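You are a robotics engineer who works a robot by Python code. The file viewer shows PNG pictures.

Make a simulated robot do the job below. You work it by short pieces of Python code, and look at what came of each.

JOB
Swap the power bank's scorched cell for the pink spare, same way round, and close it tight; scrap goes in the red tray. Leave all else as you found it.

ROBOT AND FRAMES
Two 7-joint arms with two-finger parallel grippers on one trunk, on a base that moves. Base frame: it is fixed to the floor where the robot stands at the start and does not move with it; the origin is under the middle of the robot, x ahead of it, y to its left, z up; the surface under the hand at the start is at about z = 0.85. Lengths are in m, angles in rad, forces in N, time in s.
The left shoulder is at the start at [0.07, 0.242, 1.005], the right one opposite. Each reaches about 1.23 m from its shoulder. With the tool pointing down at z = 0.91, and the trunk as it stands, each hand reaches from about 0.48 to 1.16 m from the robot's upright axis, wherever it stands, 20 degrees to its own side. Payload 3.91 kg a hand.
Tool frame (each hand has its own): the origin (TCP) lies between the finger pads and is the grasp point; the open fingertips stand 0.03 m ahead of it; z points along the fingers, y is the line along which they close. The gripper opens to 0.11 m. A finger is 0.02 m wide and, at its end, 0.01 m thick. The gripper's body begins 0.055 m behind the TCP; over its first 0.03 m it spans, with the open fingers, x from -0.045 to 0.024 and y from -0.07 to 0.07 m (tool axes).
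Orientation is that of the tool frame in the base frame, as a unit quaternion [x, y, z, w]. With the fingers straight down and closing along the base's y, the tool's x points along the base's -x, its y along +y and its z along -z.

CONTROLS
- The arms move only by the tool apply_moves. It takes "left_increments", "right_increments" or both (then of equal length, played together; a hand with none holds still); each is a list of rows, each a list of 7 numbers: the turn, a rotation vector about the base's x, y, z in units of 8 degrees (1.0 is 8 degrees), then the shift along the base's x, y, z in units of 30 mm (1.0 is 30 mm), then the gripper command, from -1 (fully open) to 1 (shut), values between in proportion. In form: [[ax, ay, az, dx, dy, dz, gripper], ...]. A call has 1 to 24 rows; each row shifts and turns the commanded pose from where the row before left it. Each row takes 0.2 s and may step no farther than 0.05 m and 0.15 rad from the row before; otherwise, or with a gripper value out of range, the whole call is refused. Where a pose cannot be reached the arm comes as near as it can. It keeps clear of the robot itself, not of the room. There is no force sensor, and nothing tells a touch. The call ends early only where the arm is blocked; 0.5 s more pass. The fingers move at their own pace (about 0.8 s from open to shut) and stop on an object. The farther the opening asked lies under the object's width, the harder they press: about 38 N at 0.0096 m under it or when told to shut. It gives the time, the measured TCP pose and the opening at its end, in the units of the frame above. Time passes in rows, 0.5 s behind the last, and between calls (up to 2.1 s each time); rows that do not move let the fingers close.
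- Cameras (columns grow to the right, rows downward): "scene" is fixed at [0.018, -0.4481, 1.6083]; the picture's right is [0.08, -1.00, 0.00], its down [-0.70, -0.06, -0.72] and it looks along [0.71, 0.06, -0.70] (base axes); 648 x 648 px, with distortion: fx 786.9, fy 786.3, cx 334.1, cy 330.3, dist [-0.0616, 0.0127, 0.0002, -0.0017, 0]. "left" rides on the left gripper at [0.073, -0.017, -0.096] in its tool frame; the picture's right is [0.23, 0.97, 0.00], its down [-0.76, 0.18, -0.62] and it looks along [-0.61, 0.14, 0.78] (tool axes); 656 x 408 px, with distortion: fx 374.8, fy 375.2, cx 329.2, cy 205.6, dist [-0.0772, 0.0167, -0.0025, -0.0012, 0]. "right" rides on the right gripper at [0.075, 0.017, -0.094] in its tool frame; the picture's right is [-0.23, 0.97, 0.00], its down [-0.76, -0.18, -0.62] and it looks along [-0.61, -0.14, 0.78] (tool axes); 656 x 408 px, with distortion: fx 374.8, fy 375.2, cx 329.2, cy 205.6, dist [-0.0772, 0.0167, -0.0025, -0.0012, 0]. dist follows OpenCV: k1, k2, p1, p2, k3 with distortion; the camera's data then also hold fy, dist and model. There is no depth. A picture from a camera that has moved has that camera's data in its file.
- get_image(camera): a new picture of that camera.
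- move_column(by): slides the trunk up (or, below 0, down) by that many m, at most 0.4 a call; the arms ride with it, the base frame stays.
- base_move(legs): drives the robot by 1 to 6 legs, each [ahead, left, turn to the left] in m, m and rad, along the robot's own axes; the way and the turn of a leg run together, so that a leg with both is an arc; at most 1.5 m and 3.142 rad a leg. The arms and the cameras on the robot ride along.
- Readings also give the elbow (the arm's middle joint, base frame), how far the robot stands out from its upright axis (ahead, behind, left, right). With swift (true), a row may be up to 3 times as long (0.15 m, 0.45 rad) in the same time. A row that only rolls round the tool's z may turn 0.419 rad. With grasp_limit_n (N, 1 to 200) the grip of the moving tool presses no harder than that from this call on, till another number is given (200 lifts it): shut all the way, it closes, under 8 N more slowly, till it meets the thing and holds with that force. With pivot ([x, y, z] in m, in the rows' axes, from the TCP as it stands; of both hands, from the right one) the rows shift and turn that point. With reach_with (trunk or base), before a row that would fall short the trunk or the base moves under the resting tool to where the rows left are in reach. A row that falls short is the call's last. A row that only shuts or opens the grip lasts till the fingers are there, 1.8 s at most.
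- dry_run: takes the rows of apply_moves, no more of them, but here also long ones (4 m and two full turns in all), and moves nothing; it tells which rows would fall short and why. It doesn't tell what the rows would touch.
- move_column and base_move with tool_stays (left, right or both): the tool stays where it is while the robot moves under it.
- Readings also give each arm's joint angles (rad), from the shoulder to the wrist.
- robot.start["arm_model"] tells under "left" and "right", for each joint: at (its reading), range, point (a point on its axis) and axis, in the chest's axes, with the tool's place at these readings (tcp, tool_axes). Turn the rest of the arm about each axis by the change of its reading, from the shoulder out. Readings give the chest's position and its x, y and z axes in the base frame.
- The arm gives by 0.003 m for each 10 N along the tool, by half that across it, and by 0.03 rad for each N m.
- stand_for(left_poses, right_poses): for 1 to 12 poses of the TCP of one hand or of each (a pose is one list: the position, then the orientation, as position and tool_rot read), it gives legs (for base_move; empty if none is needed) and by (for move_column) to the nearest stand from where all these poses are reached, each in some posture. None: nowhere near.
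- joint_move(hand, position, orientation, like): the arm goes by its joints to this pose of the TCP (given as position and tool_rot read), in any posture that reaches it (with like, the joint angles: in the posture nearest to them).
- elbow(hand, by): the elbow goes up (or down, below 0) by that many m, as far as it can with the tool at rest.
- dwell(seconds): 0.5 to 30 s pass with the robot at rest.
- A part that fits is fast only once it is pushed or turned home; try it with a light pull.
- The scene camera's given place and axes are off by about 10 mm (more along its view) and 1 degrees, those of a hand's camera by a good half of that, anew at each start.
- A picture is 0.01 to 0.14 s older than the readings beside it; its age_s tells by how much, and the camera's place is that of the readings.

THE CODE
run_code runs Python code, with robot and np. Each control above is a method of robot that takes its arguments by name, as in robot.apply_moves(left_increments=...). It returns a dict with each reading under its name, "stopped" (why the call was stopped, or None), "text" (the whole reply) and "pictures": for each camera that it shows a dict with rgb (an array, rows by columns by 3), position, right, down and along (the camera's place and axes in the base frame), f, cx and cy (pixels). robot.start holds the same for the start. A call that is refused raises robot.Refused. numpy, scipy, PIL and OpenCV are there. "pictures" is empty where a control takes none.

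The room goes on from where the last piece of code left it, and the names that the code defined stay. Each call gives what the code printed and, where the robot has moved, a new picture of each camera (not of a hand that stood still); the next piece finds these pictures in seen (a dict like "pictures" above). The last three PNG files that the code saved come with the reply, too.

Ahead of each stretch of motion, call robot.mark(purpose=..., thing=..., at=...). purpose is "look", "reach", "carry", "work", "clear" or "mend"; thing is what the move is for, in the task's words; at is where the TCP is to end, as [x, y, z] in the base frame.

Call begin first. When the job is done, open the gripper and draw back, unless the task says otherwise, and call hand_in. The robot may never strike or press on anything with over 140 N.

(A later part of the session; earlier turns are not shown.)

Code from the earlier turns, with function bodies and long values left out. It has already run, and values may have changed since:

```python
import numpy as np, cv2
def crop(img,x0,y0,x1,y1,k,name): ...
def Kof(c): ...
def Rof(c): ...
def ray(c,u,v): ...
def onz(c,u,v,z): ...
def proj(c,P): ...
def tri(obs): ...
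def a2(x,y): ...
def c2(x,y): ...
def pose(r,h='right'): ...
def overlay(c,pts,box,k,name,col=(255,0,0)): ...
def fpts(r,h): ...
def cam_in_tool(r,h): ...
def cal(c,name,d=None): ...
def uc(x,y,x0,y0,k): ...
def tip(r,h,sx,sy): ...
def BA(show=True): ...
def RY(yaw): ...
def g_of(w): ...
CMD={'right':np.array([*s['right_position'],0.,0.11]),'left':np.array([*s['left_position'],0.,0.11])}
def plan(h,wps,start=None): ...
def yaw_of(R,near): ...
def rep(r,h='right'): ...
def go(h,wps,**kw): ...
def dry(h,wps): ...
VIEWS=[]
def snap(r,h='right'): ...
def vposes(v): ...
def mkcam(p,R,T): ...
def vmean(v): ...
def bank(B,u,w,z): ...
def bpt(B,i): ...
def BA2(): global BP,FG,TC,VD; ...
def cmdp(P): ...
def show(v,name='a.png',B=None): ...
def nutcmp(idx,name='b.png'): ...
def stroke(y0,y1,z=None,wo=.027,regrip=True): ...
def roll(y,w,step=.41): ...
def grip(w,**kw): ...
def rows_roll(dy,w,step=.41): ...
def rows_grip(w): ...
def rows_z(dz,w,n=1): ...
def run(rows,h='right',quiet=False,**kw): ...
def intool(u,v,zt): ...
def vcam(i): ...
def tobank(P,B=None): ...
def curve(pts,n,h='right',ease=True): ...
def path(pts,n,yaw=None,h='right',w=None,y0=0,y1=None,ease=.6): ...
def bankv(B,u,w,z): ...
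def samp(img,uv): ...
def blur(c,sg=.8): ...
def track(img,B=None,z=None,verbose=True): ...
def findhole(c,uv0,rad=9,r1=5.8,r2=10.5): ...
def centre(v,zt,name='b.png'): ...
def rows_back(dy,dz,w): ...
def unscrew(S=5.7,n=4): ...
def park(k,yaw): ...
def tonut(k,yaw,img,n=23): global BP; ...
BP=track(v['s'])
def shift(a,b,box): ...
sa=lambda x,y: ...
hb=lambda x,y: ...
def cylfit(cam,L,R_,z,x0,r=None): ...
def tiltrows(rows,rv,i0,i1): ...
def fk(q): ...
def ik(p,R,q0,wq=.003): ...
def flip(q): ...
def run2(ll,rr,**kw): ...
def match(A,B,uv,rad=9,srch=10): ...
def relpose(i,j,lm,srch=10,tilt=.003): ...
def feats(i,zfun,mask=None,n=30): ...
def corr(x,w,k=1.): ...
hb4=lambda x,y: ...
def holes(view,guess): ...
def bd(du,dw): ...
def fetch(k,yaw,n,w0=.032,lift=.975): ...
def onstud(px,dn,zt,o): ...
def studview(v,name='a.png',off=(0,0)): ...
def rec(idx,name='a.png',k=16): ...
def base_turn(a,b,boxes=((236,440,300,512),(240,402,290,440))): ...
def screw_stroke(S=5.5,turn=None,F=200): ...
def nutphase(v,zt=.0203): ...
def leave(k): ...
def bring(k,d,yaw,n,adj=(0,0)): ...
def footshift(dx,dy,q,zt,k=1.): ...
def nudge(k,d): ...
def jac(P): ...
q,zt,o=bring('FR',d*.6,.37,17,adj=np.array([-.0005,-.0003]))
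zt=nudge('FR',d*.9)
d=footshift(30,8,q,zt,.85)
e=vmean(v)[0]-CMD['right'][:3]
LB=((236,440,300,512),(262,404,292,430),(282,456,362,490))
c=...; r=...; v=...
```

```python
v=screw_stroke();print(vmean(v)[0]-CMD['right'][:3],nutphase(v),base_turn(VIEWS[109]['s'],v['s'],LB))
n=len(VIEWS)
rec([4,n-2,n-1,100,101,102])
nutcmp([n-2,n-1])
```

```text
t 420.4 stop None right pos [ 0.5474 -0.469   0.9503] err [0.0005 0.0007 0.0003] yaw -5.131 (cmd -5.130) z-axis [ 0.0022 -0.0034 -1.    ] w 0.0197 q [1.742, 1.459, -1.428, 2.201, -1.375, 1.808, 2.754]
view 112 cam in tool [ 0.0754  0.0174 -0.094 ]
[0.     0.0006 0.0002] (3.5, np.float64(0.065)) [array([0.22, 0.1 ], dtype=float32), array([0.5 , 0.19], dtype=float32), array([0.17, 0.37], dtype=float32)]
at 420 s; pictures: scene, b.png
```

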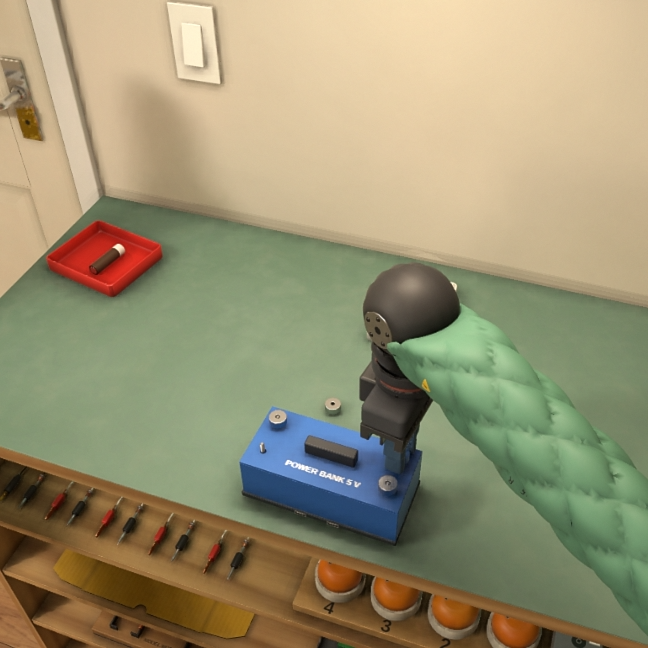

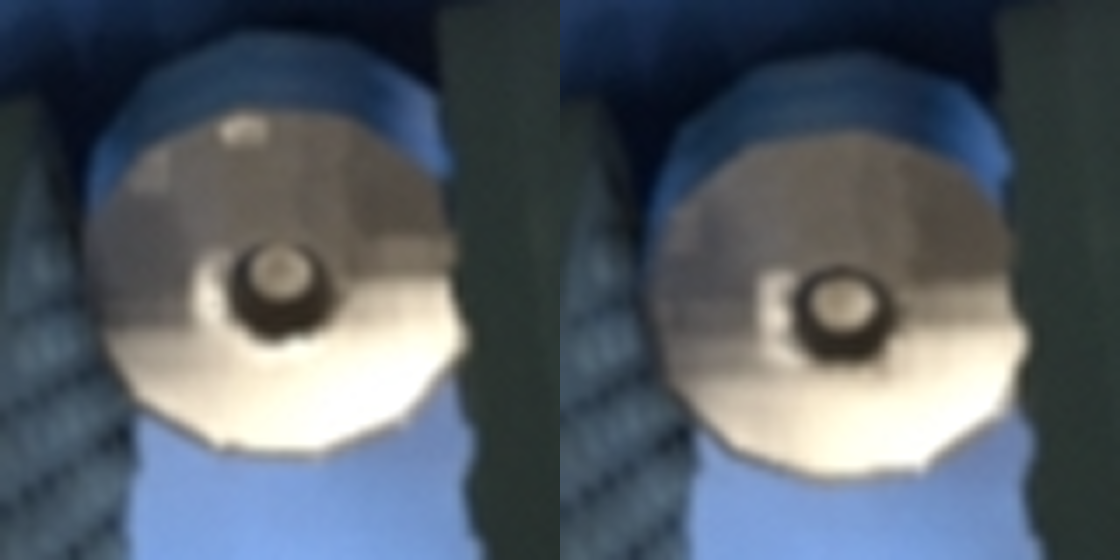

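```python
v=screw_stroke();print(vmean(v)[0]-CMD['right'][:3],nutphase(v),base_turn(VIEWS[109]['s'],v['s'],LB))
n=len(VIEWS)
rec([4,n-2,n-1,102])
nutcmp([n-2,n-1])
```

```text
t 428.4 stop None right pos [ 0.5471 -0.4682  0.9509] err [0.0002 0.0015 0.0013] yaw -5.128 (cmd -5.130) z-axis [-0.0006 -0.0028 -1.    ] w 0.0198 q [1.635, 1.457, -1.323, 2.203, -1.386, 1.815, 2.754]
view 113 cam in tool [ 0.0765  0.016  -0.0933]
[0.0003 0.0005 0.0009] (19.0, np.float64(0.043)) [array([0.3 , 0.13], dtype=float32), array([0.56, 0.14], dtype=float32), array([0.27, 0.36], dtype=float32)]
at 428 s; pictures: scene, a.png, b.png
```

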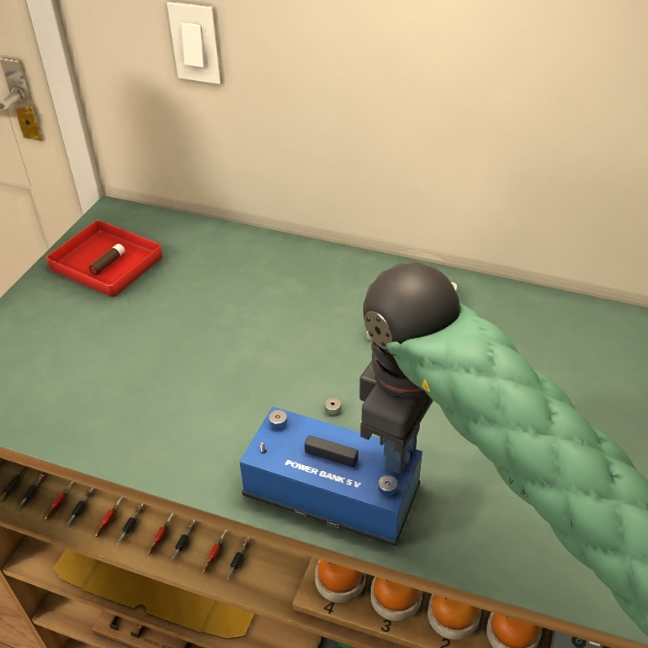

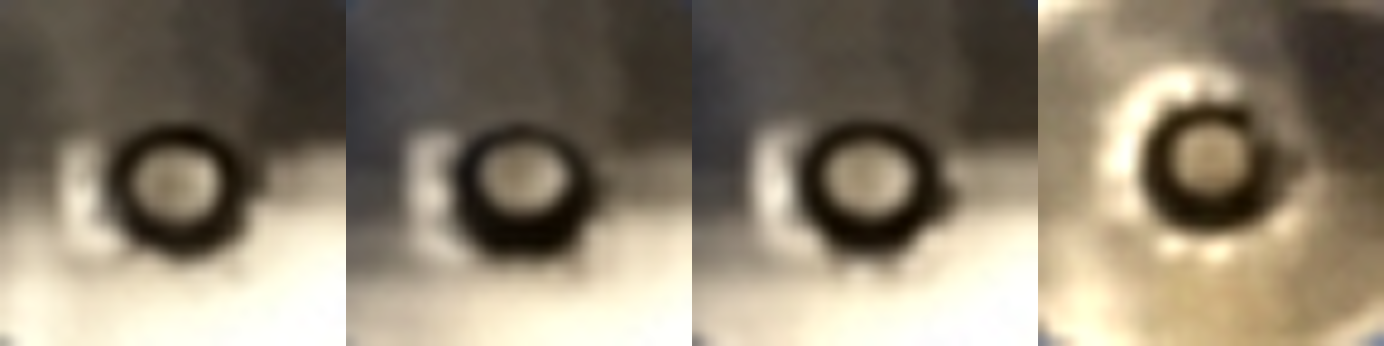

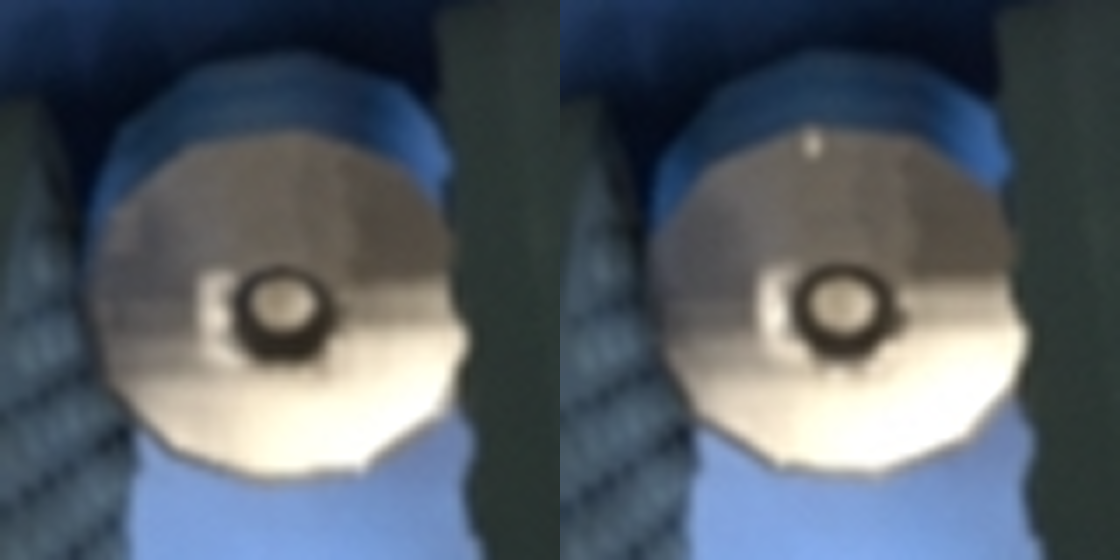

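```python
v=screw_stroke(turn=3.4);print(vmean(v)[0]-CMD['right'][:3],nutphase(v),base_turn(VIEWS[113]['s'],v['s'],LB))
n=len(VIEWS)
rec([4,n-2,n-1])
nutcmp([n-2,n-1])
```

```text
t 435.4 stop None right pos [ 0.5449 -0.4694  0.9499] err [-0.002   0.0003  0.0007] yaw -3.038 (cmd -3.030) z-axis [-0.0022  0.0039 -1.    ] w 0.0186 q [1.667, 1.461, -1.354, 2.201, -1.377, 1.81, 0.66]
view 114 cam in tool [ 0.0756  0.0186 -0.0951]
[-0.0016 -0.0005  0.0012] (12.5, np.float64(0.149)) [array([0.03, 0.02], dtype=float32), array([0.02, 0.01], dtype=float32), array([0.01, 0.05], dtype=float32)]
at 435 s; pictures: scene, right, a.png, b.png
```

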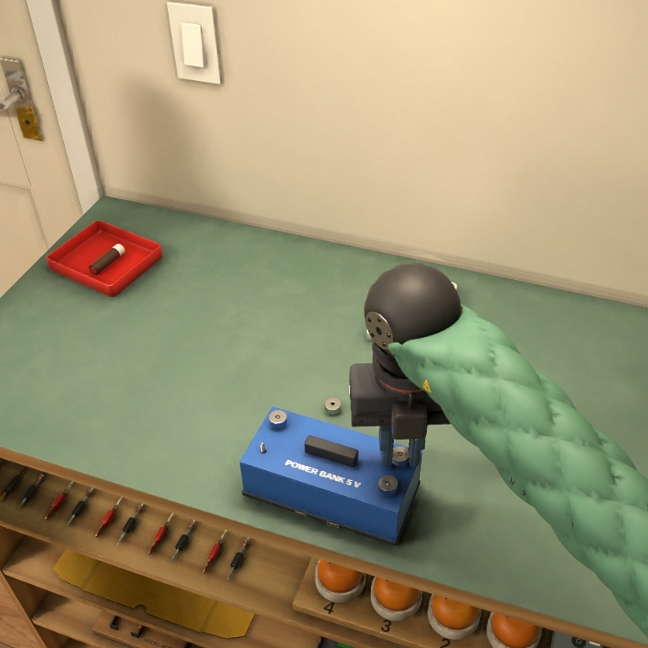

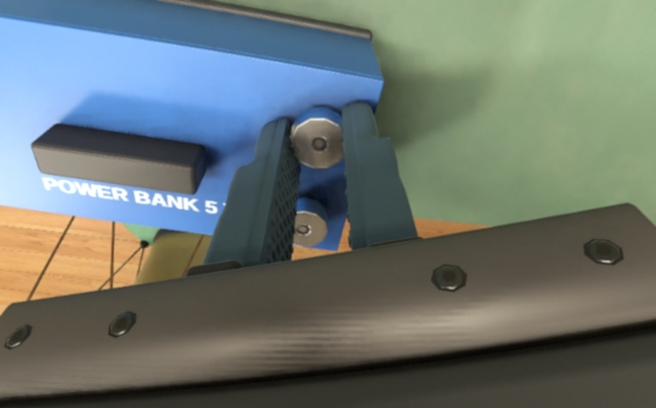

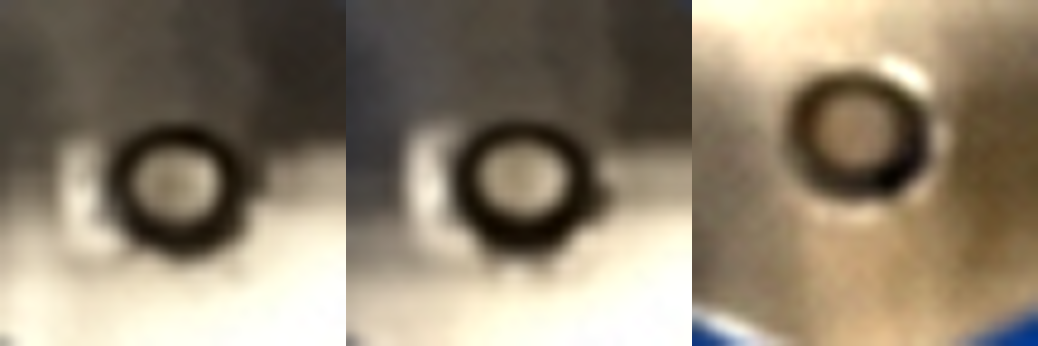

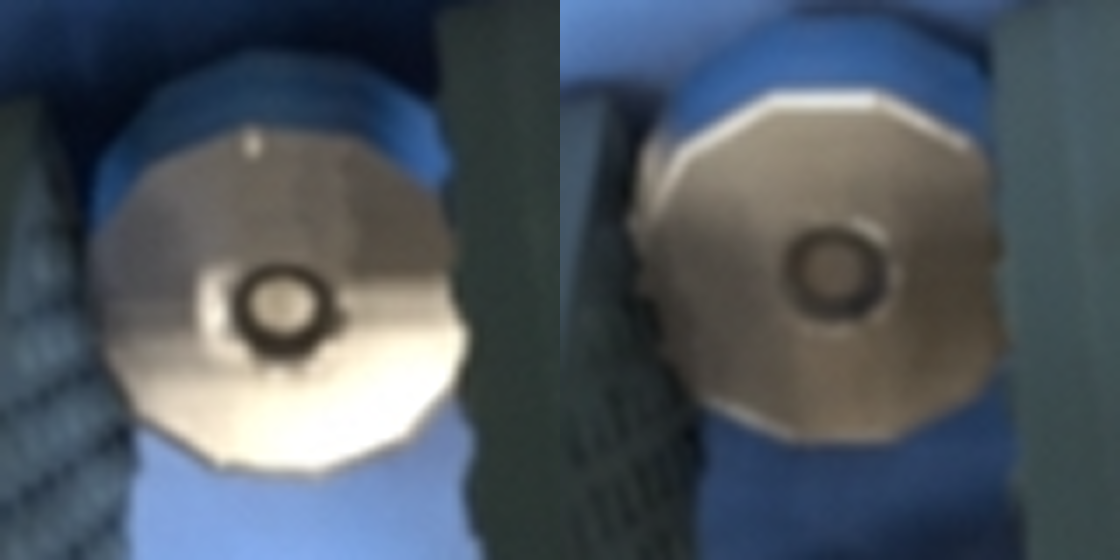

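```python
r=run(rows_roll(-.25,0));v=snap(r);print(vmean(v)[0]-CMD['right'][:3],nutphase(v),base_turn(VIEWS[113]['s'],v['s'],LB))
n=len(VIEWS)
nutcmp([n-2,n-1])
```

```text
t 436.1 stop None right pos [ 0.5475 -0.4683  0.9506] err [0.0006 0.0014 0.0014] yaw -3.272 (cmd -3.280) z-axis [-0.002   0.0001 -1.    ] w 0.0185 q [1.658, 1.459, -1.346, 2.201, -1.379, 1.813, 0.897]
view 115 cam in tool [ 0.0747  0.0183 -0.0948]
[0.0004 0.0009 0.0019] (7.5, np.float64(0.153)) [array([0.03, 0.  ], dtype=float32), array([0.01, 0.02], dtype=float32), array([0.01, 0.02], dtype=float32)]
at 436 s; pictures: scene, right, b.png
```

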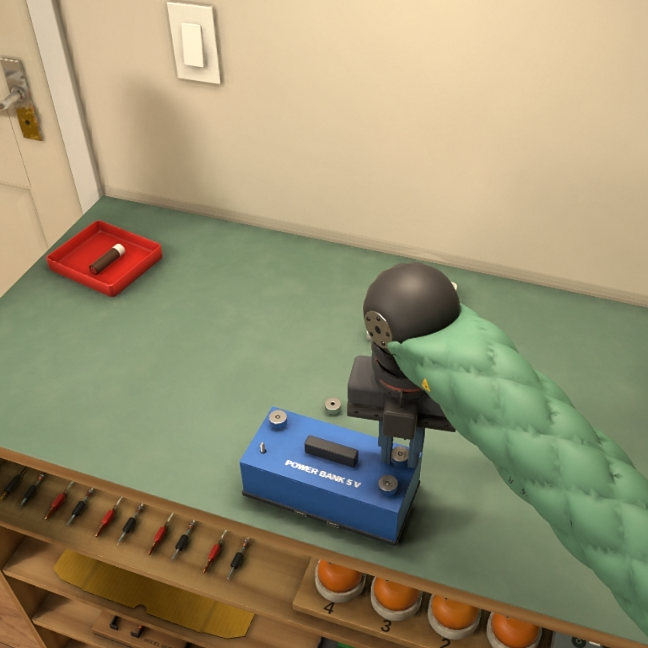

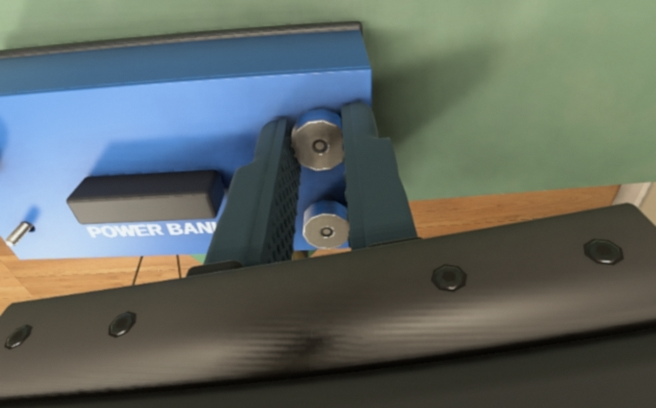

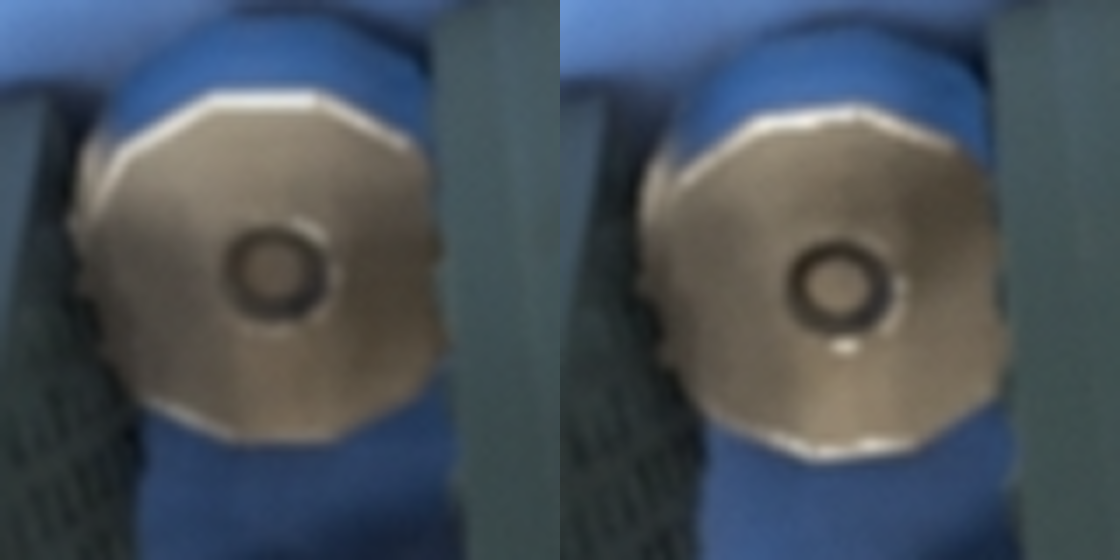

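```python
r=run(rows_roll(-.25,0));v=snap(r);print(vmean(v)[0]-CMD['right'][:3],nutphase(v),base_turn(VIEWS[113]['s'],v['s'],LB))
n=len(VIEWS)
nutcmp([n-2,n-1])
```

```text
t 436.6 stop None right pos [ 0.5474 -0.4682  0.9506] err [0.0005 0.0015 0.0014] yaw -3.520 (cmd -3.530) z-axis [-0.0051  0.0051 -1.    ] w 0.0186 q [1.649, 1.459, -1.337, 2.199, -1.377, 1.812, 1.145]
view 116 cam in tool [ 0.0756  0.0179 -0.0946]
[0.0007 0.0009 0.0016] (5.5, np.float64(0.123)) [array([ 0.02, -0.01], dtype=float32), array([0.01, 0.  ], dtype=float32), array([0.04, 0.06], dtype=float32)]
at 437 s; pictures: scene, right, b.png
```

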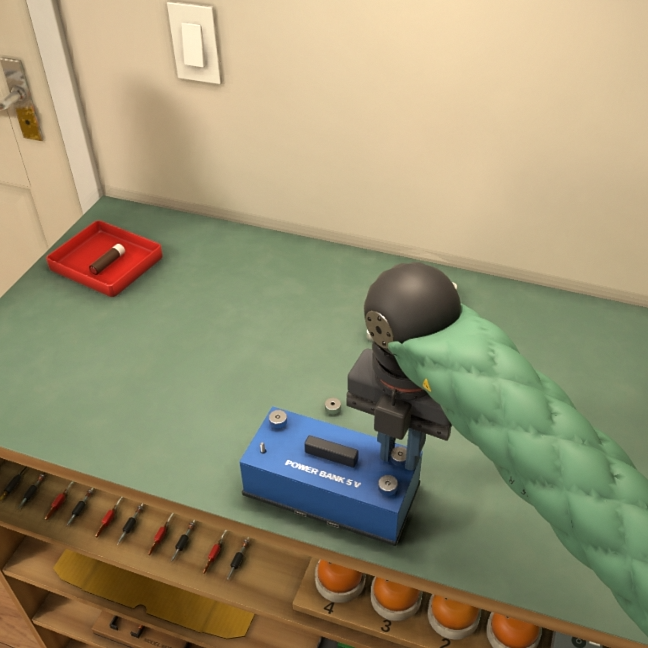

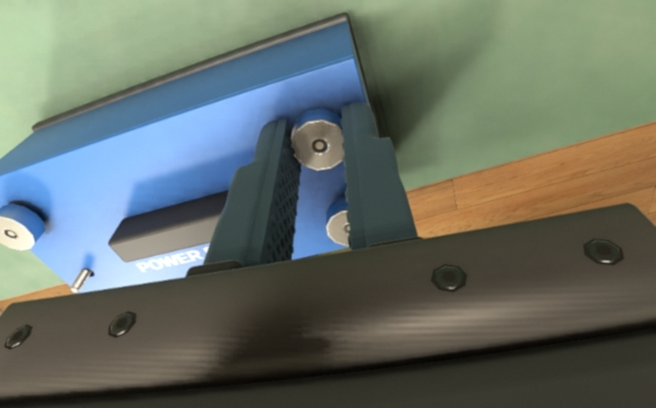

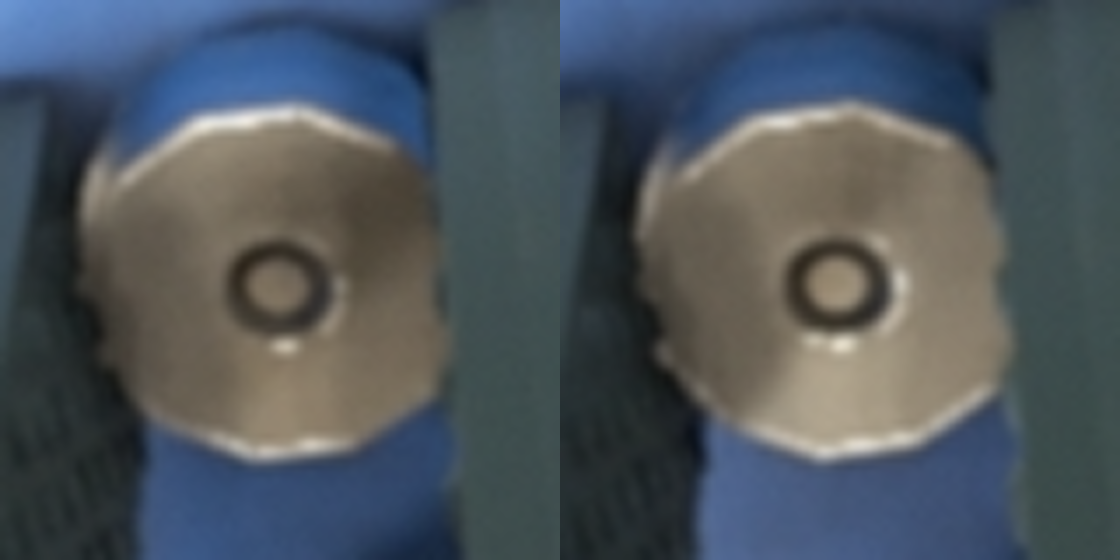

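```python
r=run(rows_roll(-.25,0));v=snap(r);print(vmean(v)[0]-CMD['right'][:3],nutphase(v),base_turn(VIEWS[113]['s'],v['s'],LB))
n=len(VIEWS)
nutcmp([n-2,n-1])
for i in list(range(82,95))+list(range(102,106))+list(range(113,n)):
    v=VIEWS[i];p,R=vmean(v);m=R.apply([1,0,0]);y=np.arctan2(-m[1],-m[0]);lag=(y-v['cmd'][3]+np.pi)%(2*np.pi)-np.pi
    print(i,'cmd yaw %.2f lag %.3f w %.4f'%(v['cmd'][3],lag,v['r']['right_width']),nutphase(v))
```

```text
t 437.2 stop None right pos [ 0.5476 -0.4681  0.9506] err [0.0007 0.0016 0.0014] yaw -3.770 (cmd -3.780) z-axis [-0.0045  0.0057 -1.    ] w 0.0198 q [1.641, 1.459, -1.326, 2.201, -1.377, 1.813, 1.398]
view 117 cam in tool [ 0.0745  0.0182 -0.0931]
[0.0002 0.0012 0.0009] (23.0, np.float64(0.042)) [array([ 0.01, -0.02], dtype=float32), array([0.02, 0.02], dtype=float32), array([0.09, 0.03], dtype=float32)]
82 cmd yaw -5.10 lag 0.003 w 0.0185 (8.5, np.float64(0.051))
83 cmd yaw 0.40 lag 0.003 w 0.0191 (22.5, np.float64(0.076))
84 cmd yaw -1.30 lag 0.002 w 0.0190 (23.0, np.float64(0.05))
85 cmd yaw -1.70 lag -0.002 w 0.0190 (22.0, np.float64(0.088))
86 cmd yaw -2.10 lag 0.000 w 0.0194 (18.5, np.float64(0.103))
87 cmd yaw -2.50 lag 0.006 w 0.0200 (11.0, np.float64(0.156))
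88 cmd yaw -2.50 lag 0.002 w 0.0194 (11.5, np.float64(0.162))
89 cmd yaw -2.60 lag 0.010 w 0.0194 (13.0, np.float64(0.158))
90 cmd yaw -2.70 lag 0.011 w 0.0194 (13.0, np.float64(0.158))
91 cmd yaw -2.80 lag 0.011 w 0.0194 (12.5, np.float64(0.153))
92 cmd yaw -2.90 lag 0.011 w 0.0195 (11.0, np.float64(0.15))
93 cmd yaw -3.00 lag 0.011 w 0.0198 (7.5, np.float64(0.132))
94 cmd yaw -3.10 lag 0.010 w 0.0198 (2.5, np.float64(0.129))
102 cmd yaw -4.87 lag -0.004 w 0.0184 (7.0, np.float64(0.147))
103 cmd yaw -2.57 lag 0.012 w 0.0188 (17.5, np.float64(0.187))
104 cmd yaw -2.77 lag 0.012 w 0.0192 (13.0, np.float64(0.172))
105 cmd yaw -2.97 lag 0.006 w 0.0200 (5.0, np.float64(0.136))
113 cmd yaw -5.13 lag 0.002 w 0.0198 (19.0, np.float64(0.043))
114 cmd yaw -3.03 lag -0.008 w 0.0186 (12.5, np.float64(0.149))
115 cmd yaw -3.28 lag 0.008 w 0.0185 (7.5, np.float64(0.153))
116 cmd yaw -3.53 lag 0.010 w 0.0186 (5.5, np.float64(0.123))
117 cmd yaw -3.78 lag 0.010 w 0.0198 (23.0, np.float64(0.042))
at 437 s; pictures: scene, right, b.png
```

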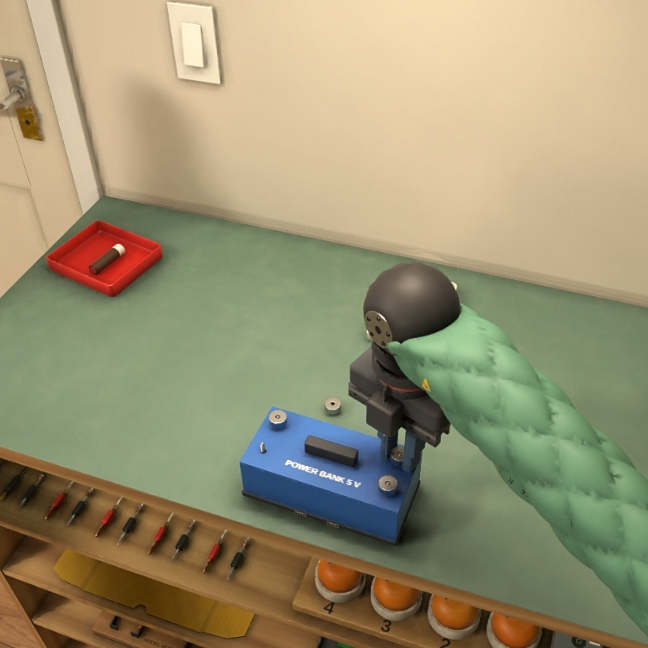

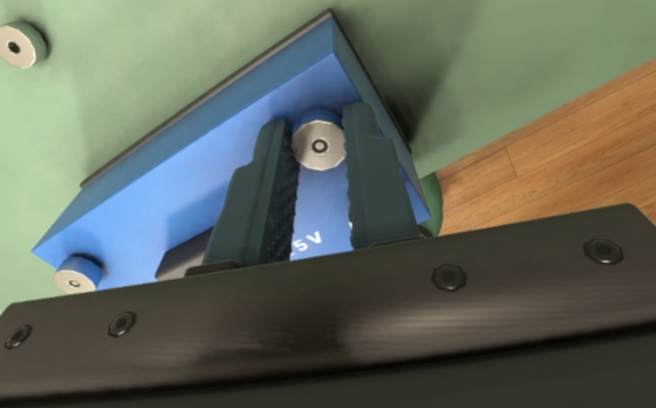

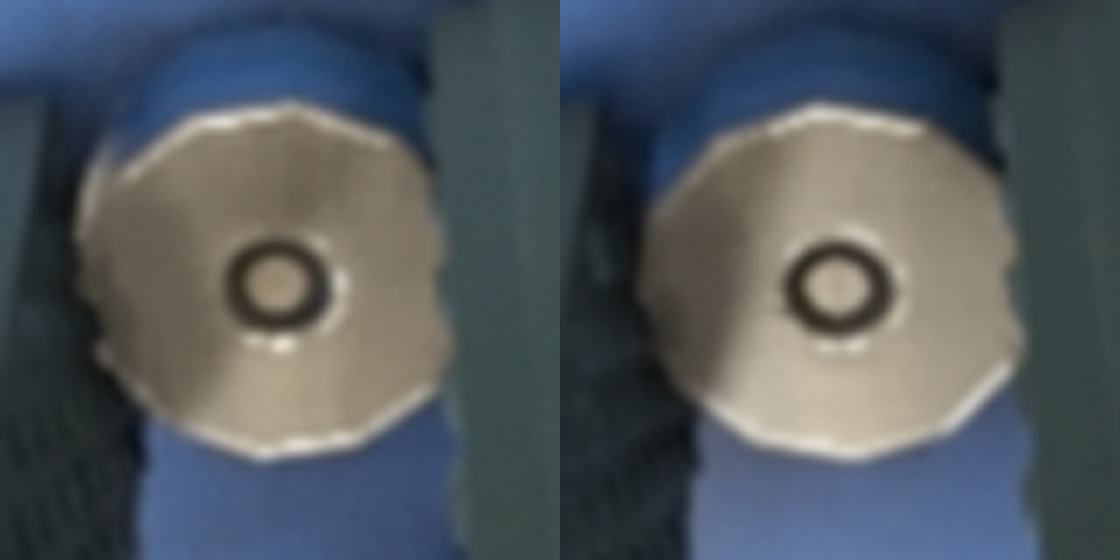

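```python
BP['x']-=.0002;BP['y']-=.0004
leave('FR')
d=fetch('NL',-1.42,19,w0=.03)
```

```text
t 442.2 stop None right pos [ 0.6738 -0.3827  0.8852] err [-0.001   0.0006  0.0021] yaw -1.418 (cmd -1.420) z-axis [ 0.0011  0.0043 -1.    ] w 0.0319 q [1.557, 1.176, -1.391, 2.023, -1.51, 1.712, -0.873]
view 118 cam in tool [ 0.0759  0.0191 -0.0937]
hole (np.float64(317.02031522590374), np.float64(149.91311087057795)) score 0.49 in tool [-0.0004 -0.001   0.0203] base shift [-0.001  -0.0005  0.    ]
at 442 s; pictures: scene, right, b.png
```

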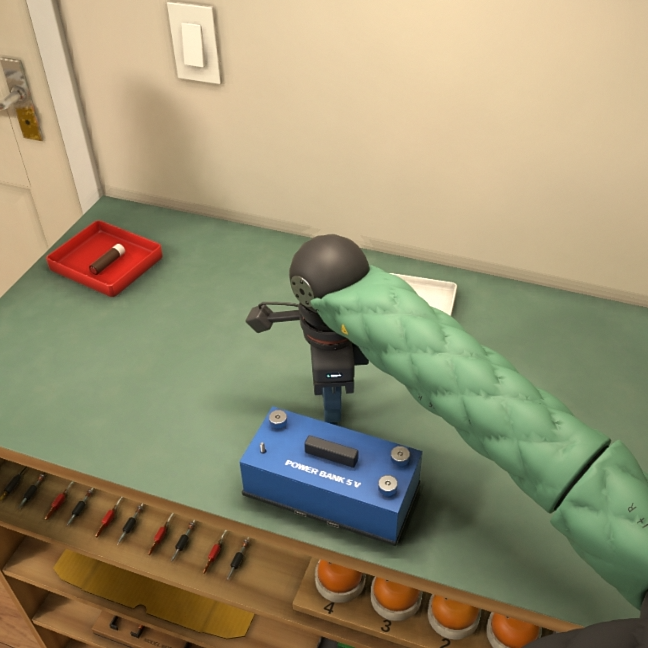

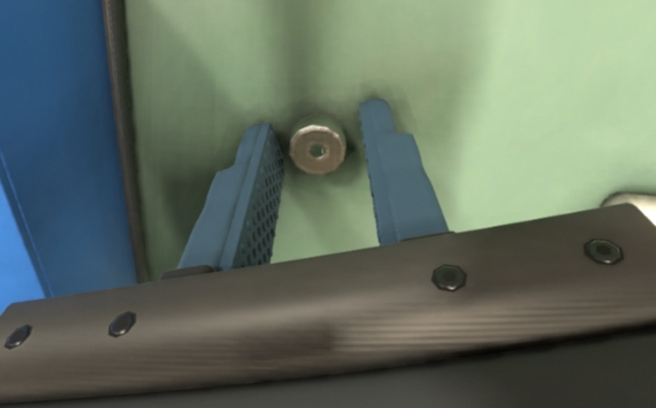

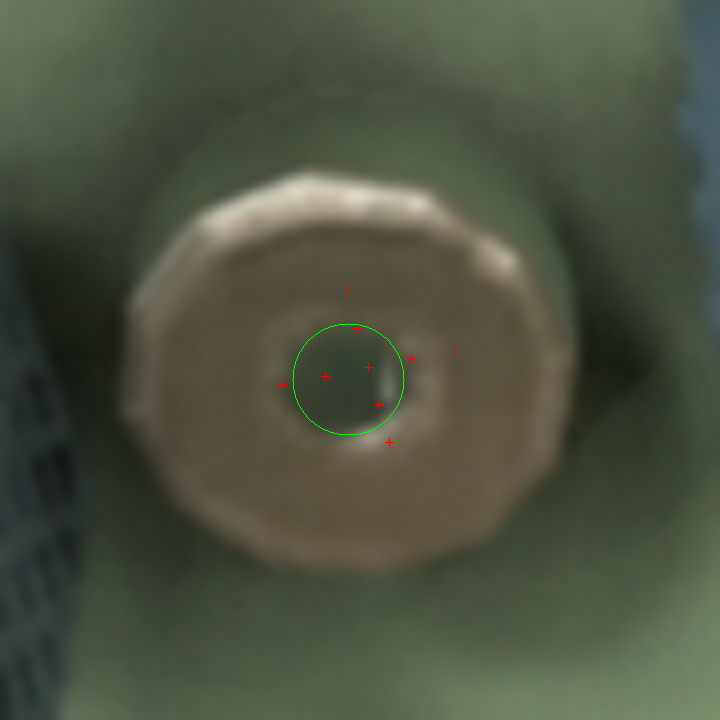

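```python
q,zt,o=bring('NL',d*.6,.65,18,adj=np.array([-.0007,-.0005]))
```

```text
t 447.0 stop None right pos [ 0.5493 -0.3164  0.9685] err [-0.0007 -0.      0.0022] yaw 0.645 (cmd 0.650) z-axis [ 0.0006 -0.0019 -1.    ] w 0.0185 q [1.613, 1.192, -1.239, 2.283, -1.319, 1.836, -2.662]
view 119 cam in tool [ 0.0743  0.0177 -0.0944]
[-0.0006  0.0005  0.0024]
nut in tool [-0.0012  0.0002  0.0203] 0.6914831295019268
crop 295 85 zt 0.05213197635438205
at 447 s; pictures: scene, right, a.png, c.png
```

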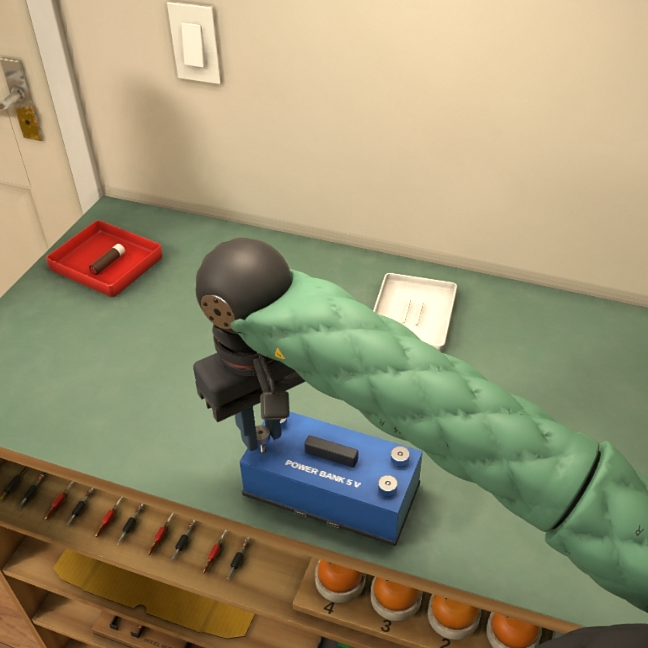

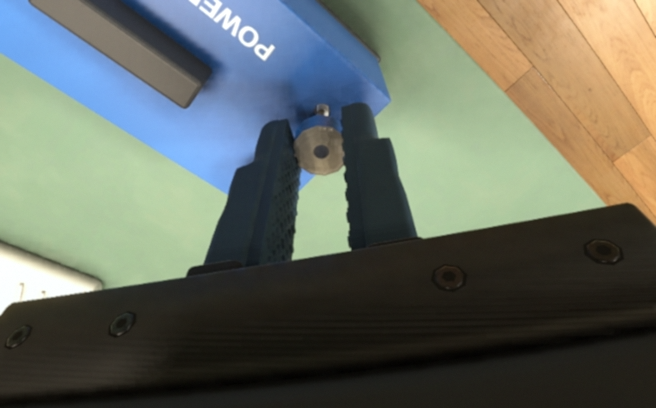

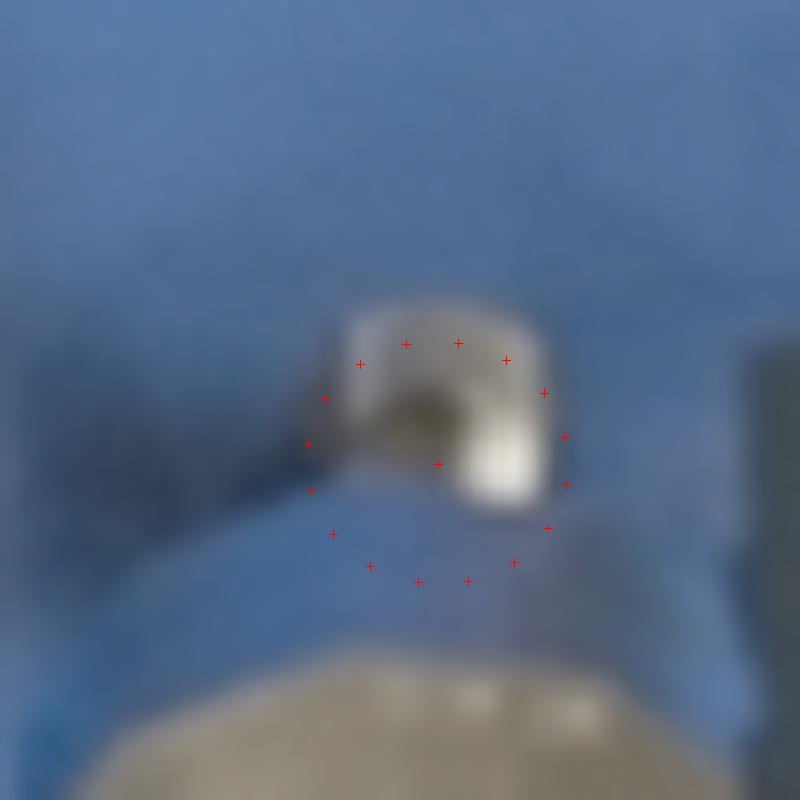

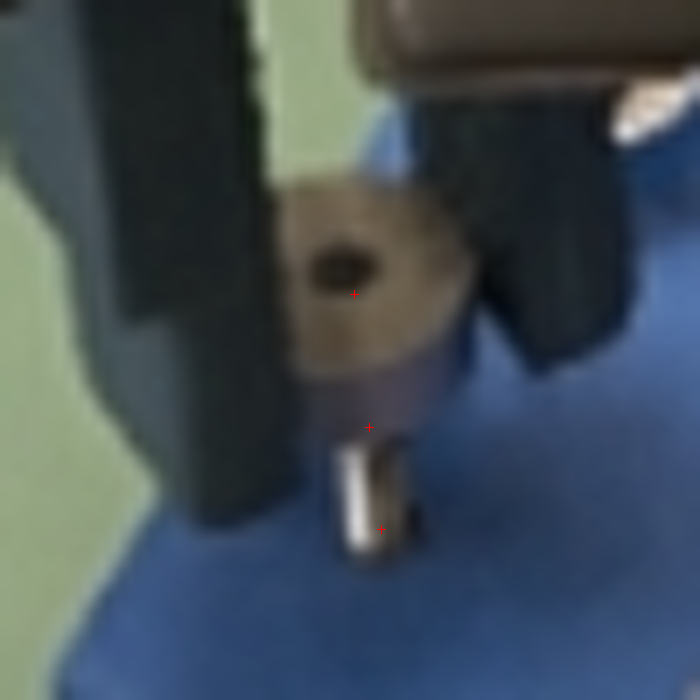

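```python
d=footshift(5,-34,q,zt)
zt=nudge('NL',d*.9)
```

```text
shift [-0.0009 -0.0003  0.    ]
t 447.7 stop None right pos [ 0.5497 -0.3145  0.9664] err [0.0006 0.0021 0.0013] yaw 0.645 (cmd 0.650) z-axis [ 0.0006 -0.0019 -1.    ] w 0.0185 q [1.609, 1.194, -1.241, 2.285, -1.325, 1.833, -2.662]
view 120 cam in tool [ 0.076   0.016  -0.0924]
[0.0004 0.0015 0.0005]
crop 295 89 zt 0.049001707855237275
at 448 s; pictures: scene, a.png, c.png
```

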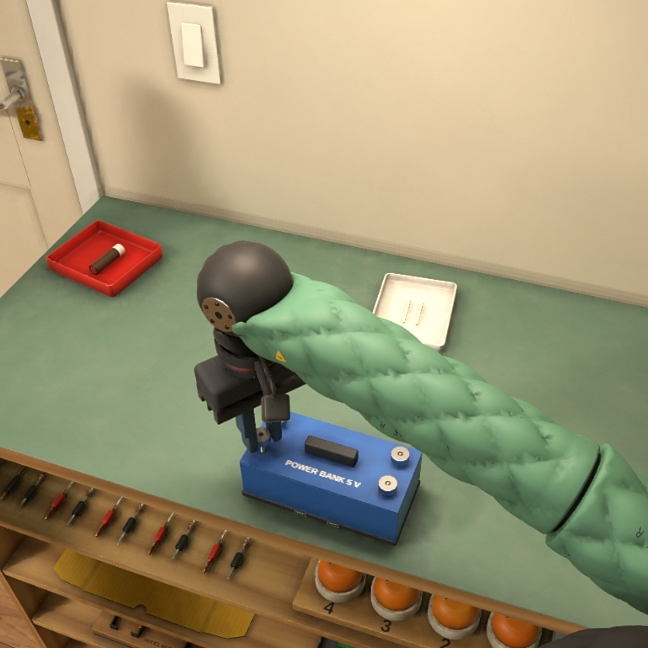

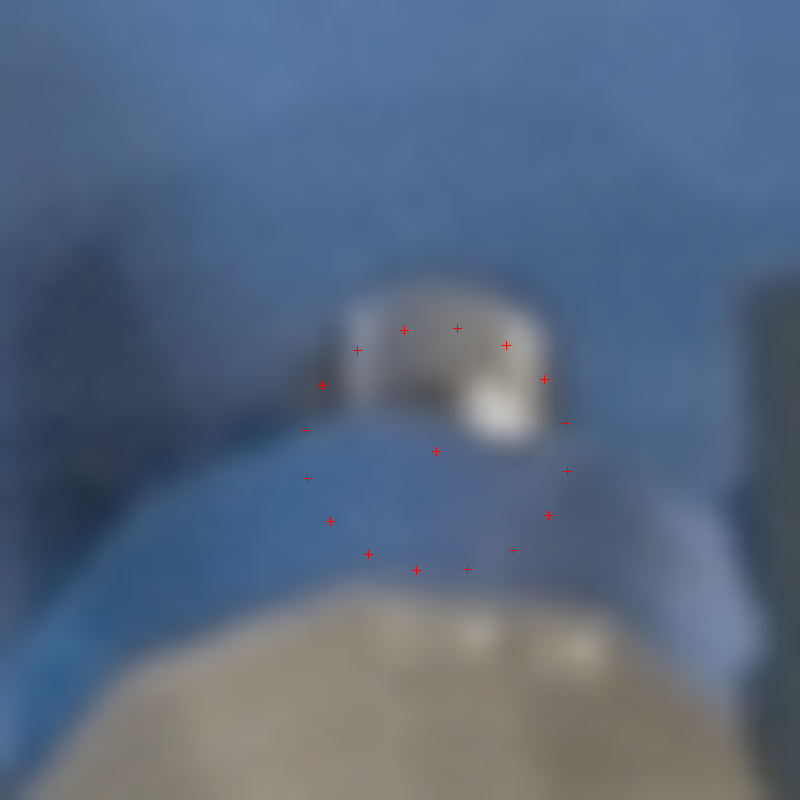

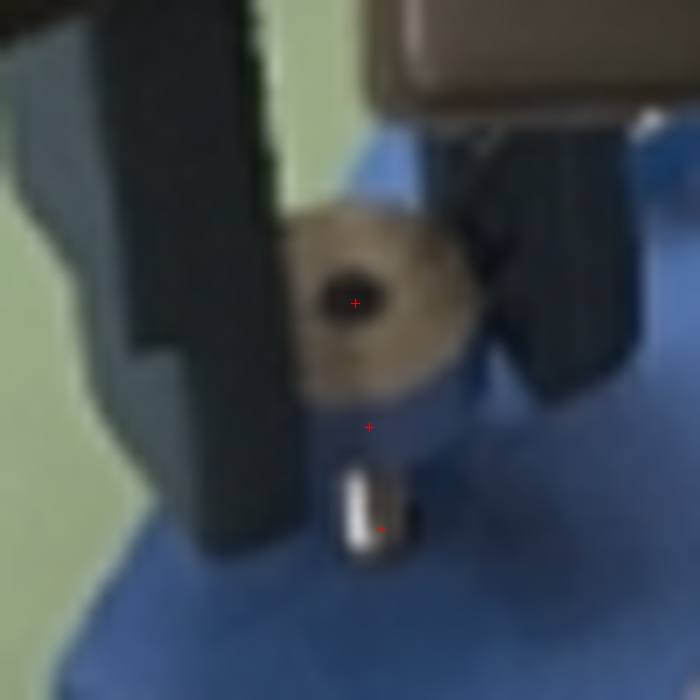

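```python
d=footshift(4,-27,q,zt,1.)
c=CMD['right']
robot.mark(purpose="carry",thing="NL thumb nut onto its stud",at=[float(c[0]+d[0]),float(c[1]+d[1]),.952])
r=run([[0,0,0,d[0]/.03,d[1]/.03,-.0004/.03,1]]+rows_z(-.0056,0,4));v=snap(r)
print(vmean(v)[0]-CMD['right'][:3],CMD['right'])
nutcmp([120,len(VIEWS)-1])
```

```text
shift [-0.0007 -0.0002  0.    ]
t 449.0 stop None right pos [ 0.5491 -0.3165  0.9602] err [0.0007 0.0003 0.0011] yaw 0.645 (cmd 0.650) z-axis [ 0.0006 -0.0019 -1.    ] w 0.0185 q [1.6, 1.197, -1.243, 2.29, -1.332, 1.826, -2.663]
view 121 cam in tool [ 0.0758  0.0166 -0.094 ]
[0.0004 0.0001 0.0011] [ 0.5484 -0.3168  0.9591  0.65    0.    ]
at 449 s; pictures: scene, right, b.png
```

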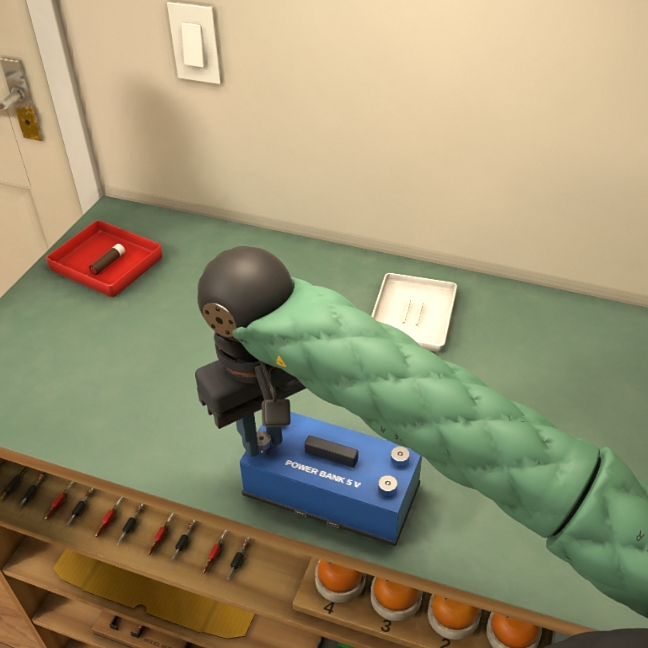

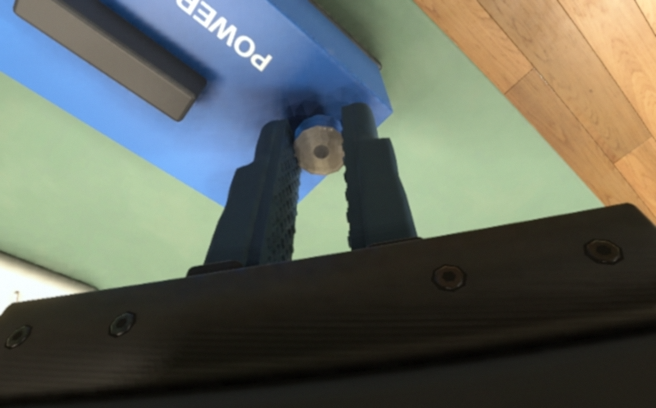

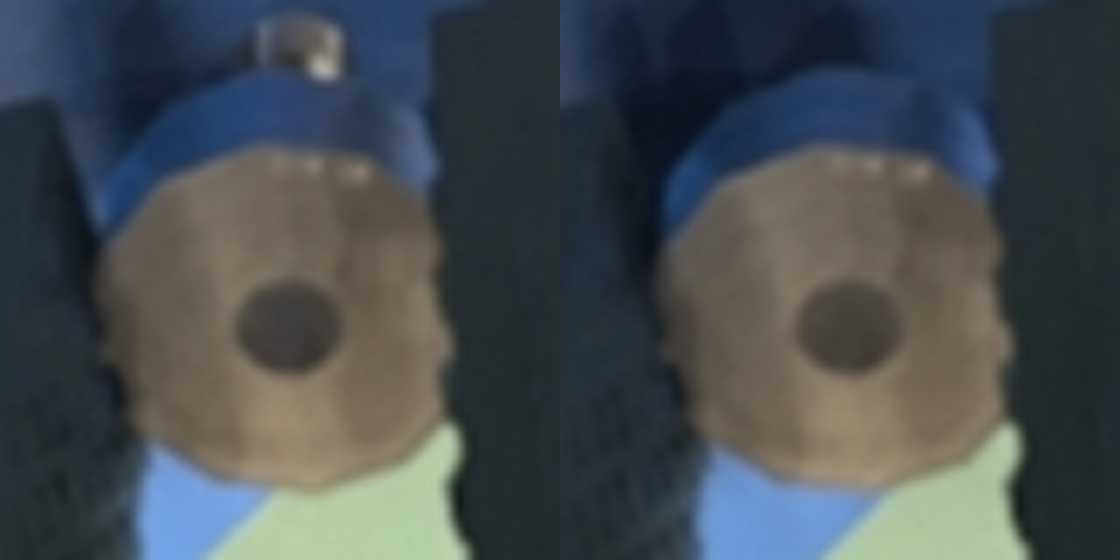

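```python
r=run(rows_z(-.0072,0,3));v=snap(r)
e=vmean(v)[0]-CMD['right'][:3];print(e,CMD['right'])
RB2=((370,490,425,545),(374,470,402,496),(300,462,362,490))
if e[2]<.0028:
    c=CMD['right'];dc=RY(c[3]).apply([q[0],q[1],0])*.9
    robot.mark(purpose="work",thing="NL thumb nut: screw it down",at=[float(c[0]+dc[0]),float(c[1]+dc[1]),.9496])
    r=run([[0,0,0,dc[0]/.03,dc[1]/.03,-.0015/.03,1]]+rows_roll(-5.5,0));v=snap(r)
    print(vmean(v)[0]-CMD['right'][:3],CMD['right'],nutphase(v),base_turn(VIEWS[121]['s'],v['s'],RB2))
rec([4,len(VIEWS)-2,len(VIEWS)-1])
nutcmp([len(VIEWS)-2,len(VIEWS)-1])
```

```text
t 450.0 stop None right pos [ 0.5483 -0.3165  0.9534] err [-0.0001  0.0003  0.0015] yaw 0.645 (cmd 0.650) z-axis [ 0.0006 -0.0019 -1.    ] w 0.0185 q [1.59, 1.201, -1.246, 2.295, -1.344, 1.817, -2.663]
view 122 cam in tool [ 0.0749  0.0169 -0.0936]
[-0.0001  0.0004  0.0013] [ 0.5484 -0.3168  0.9519  0.65    0.    ]
t 453.4 stop None right pos [ 0.5488 -0.3172  0.9529] err [-0.0004 -0.0012  0.0025] yaw -4.847 (cmd -4.850) z-axis [ 0.0009 -0.0072 -1.    ] w 0.0185 q [1.81, 1.213, -1.496, 2.295, -1.319, 1.738, 2.812]
view 123 cam in tool [ 0.0745  0.0179 -0.0925]
[-0.0006 -0.0008  0.0019] [ 0.5492 -0.316   0.9504 -4.85    0.    ] (21.0, np.float64(0.057)) [array([0.43, 0.25], dtype=float32), array([0.44, 0.25], dtype=float32), array([0.24, 0.67], dtype=float32)]
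at 453 s; pictures: scene, right, a.png, b.png
```

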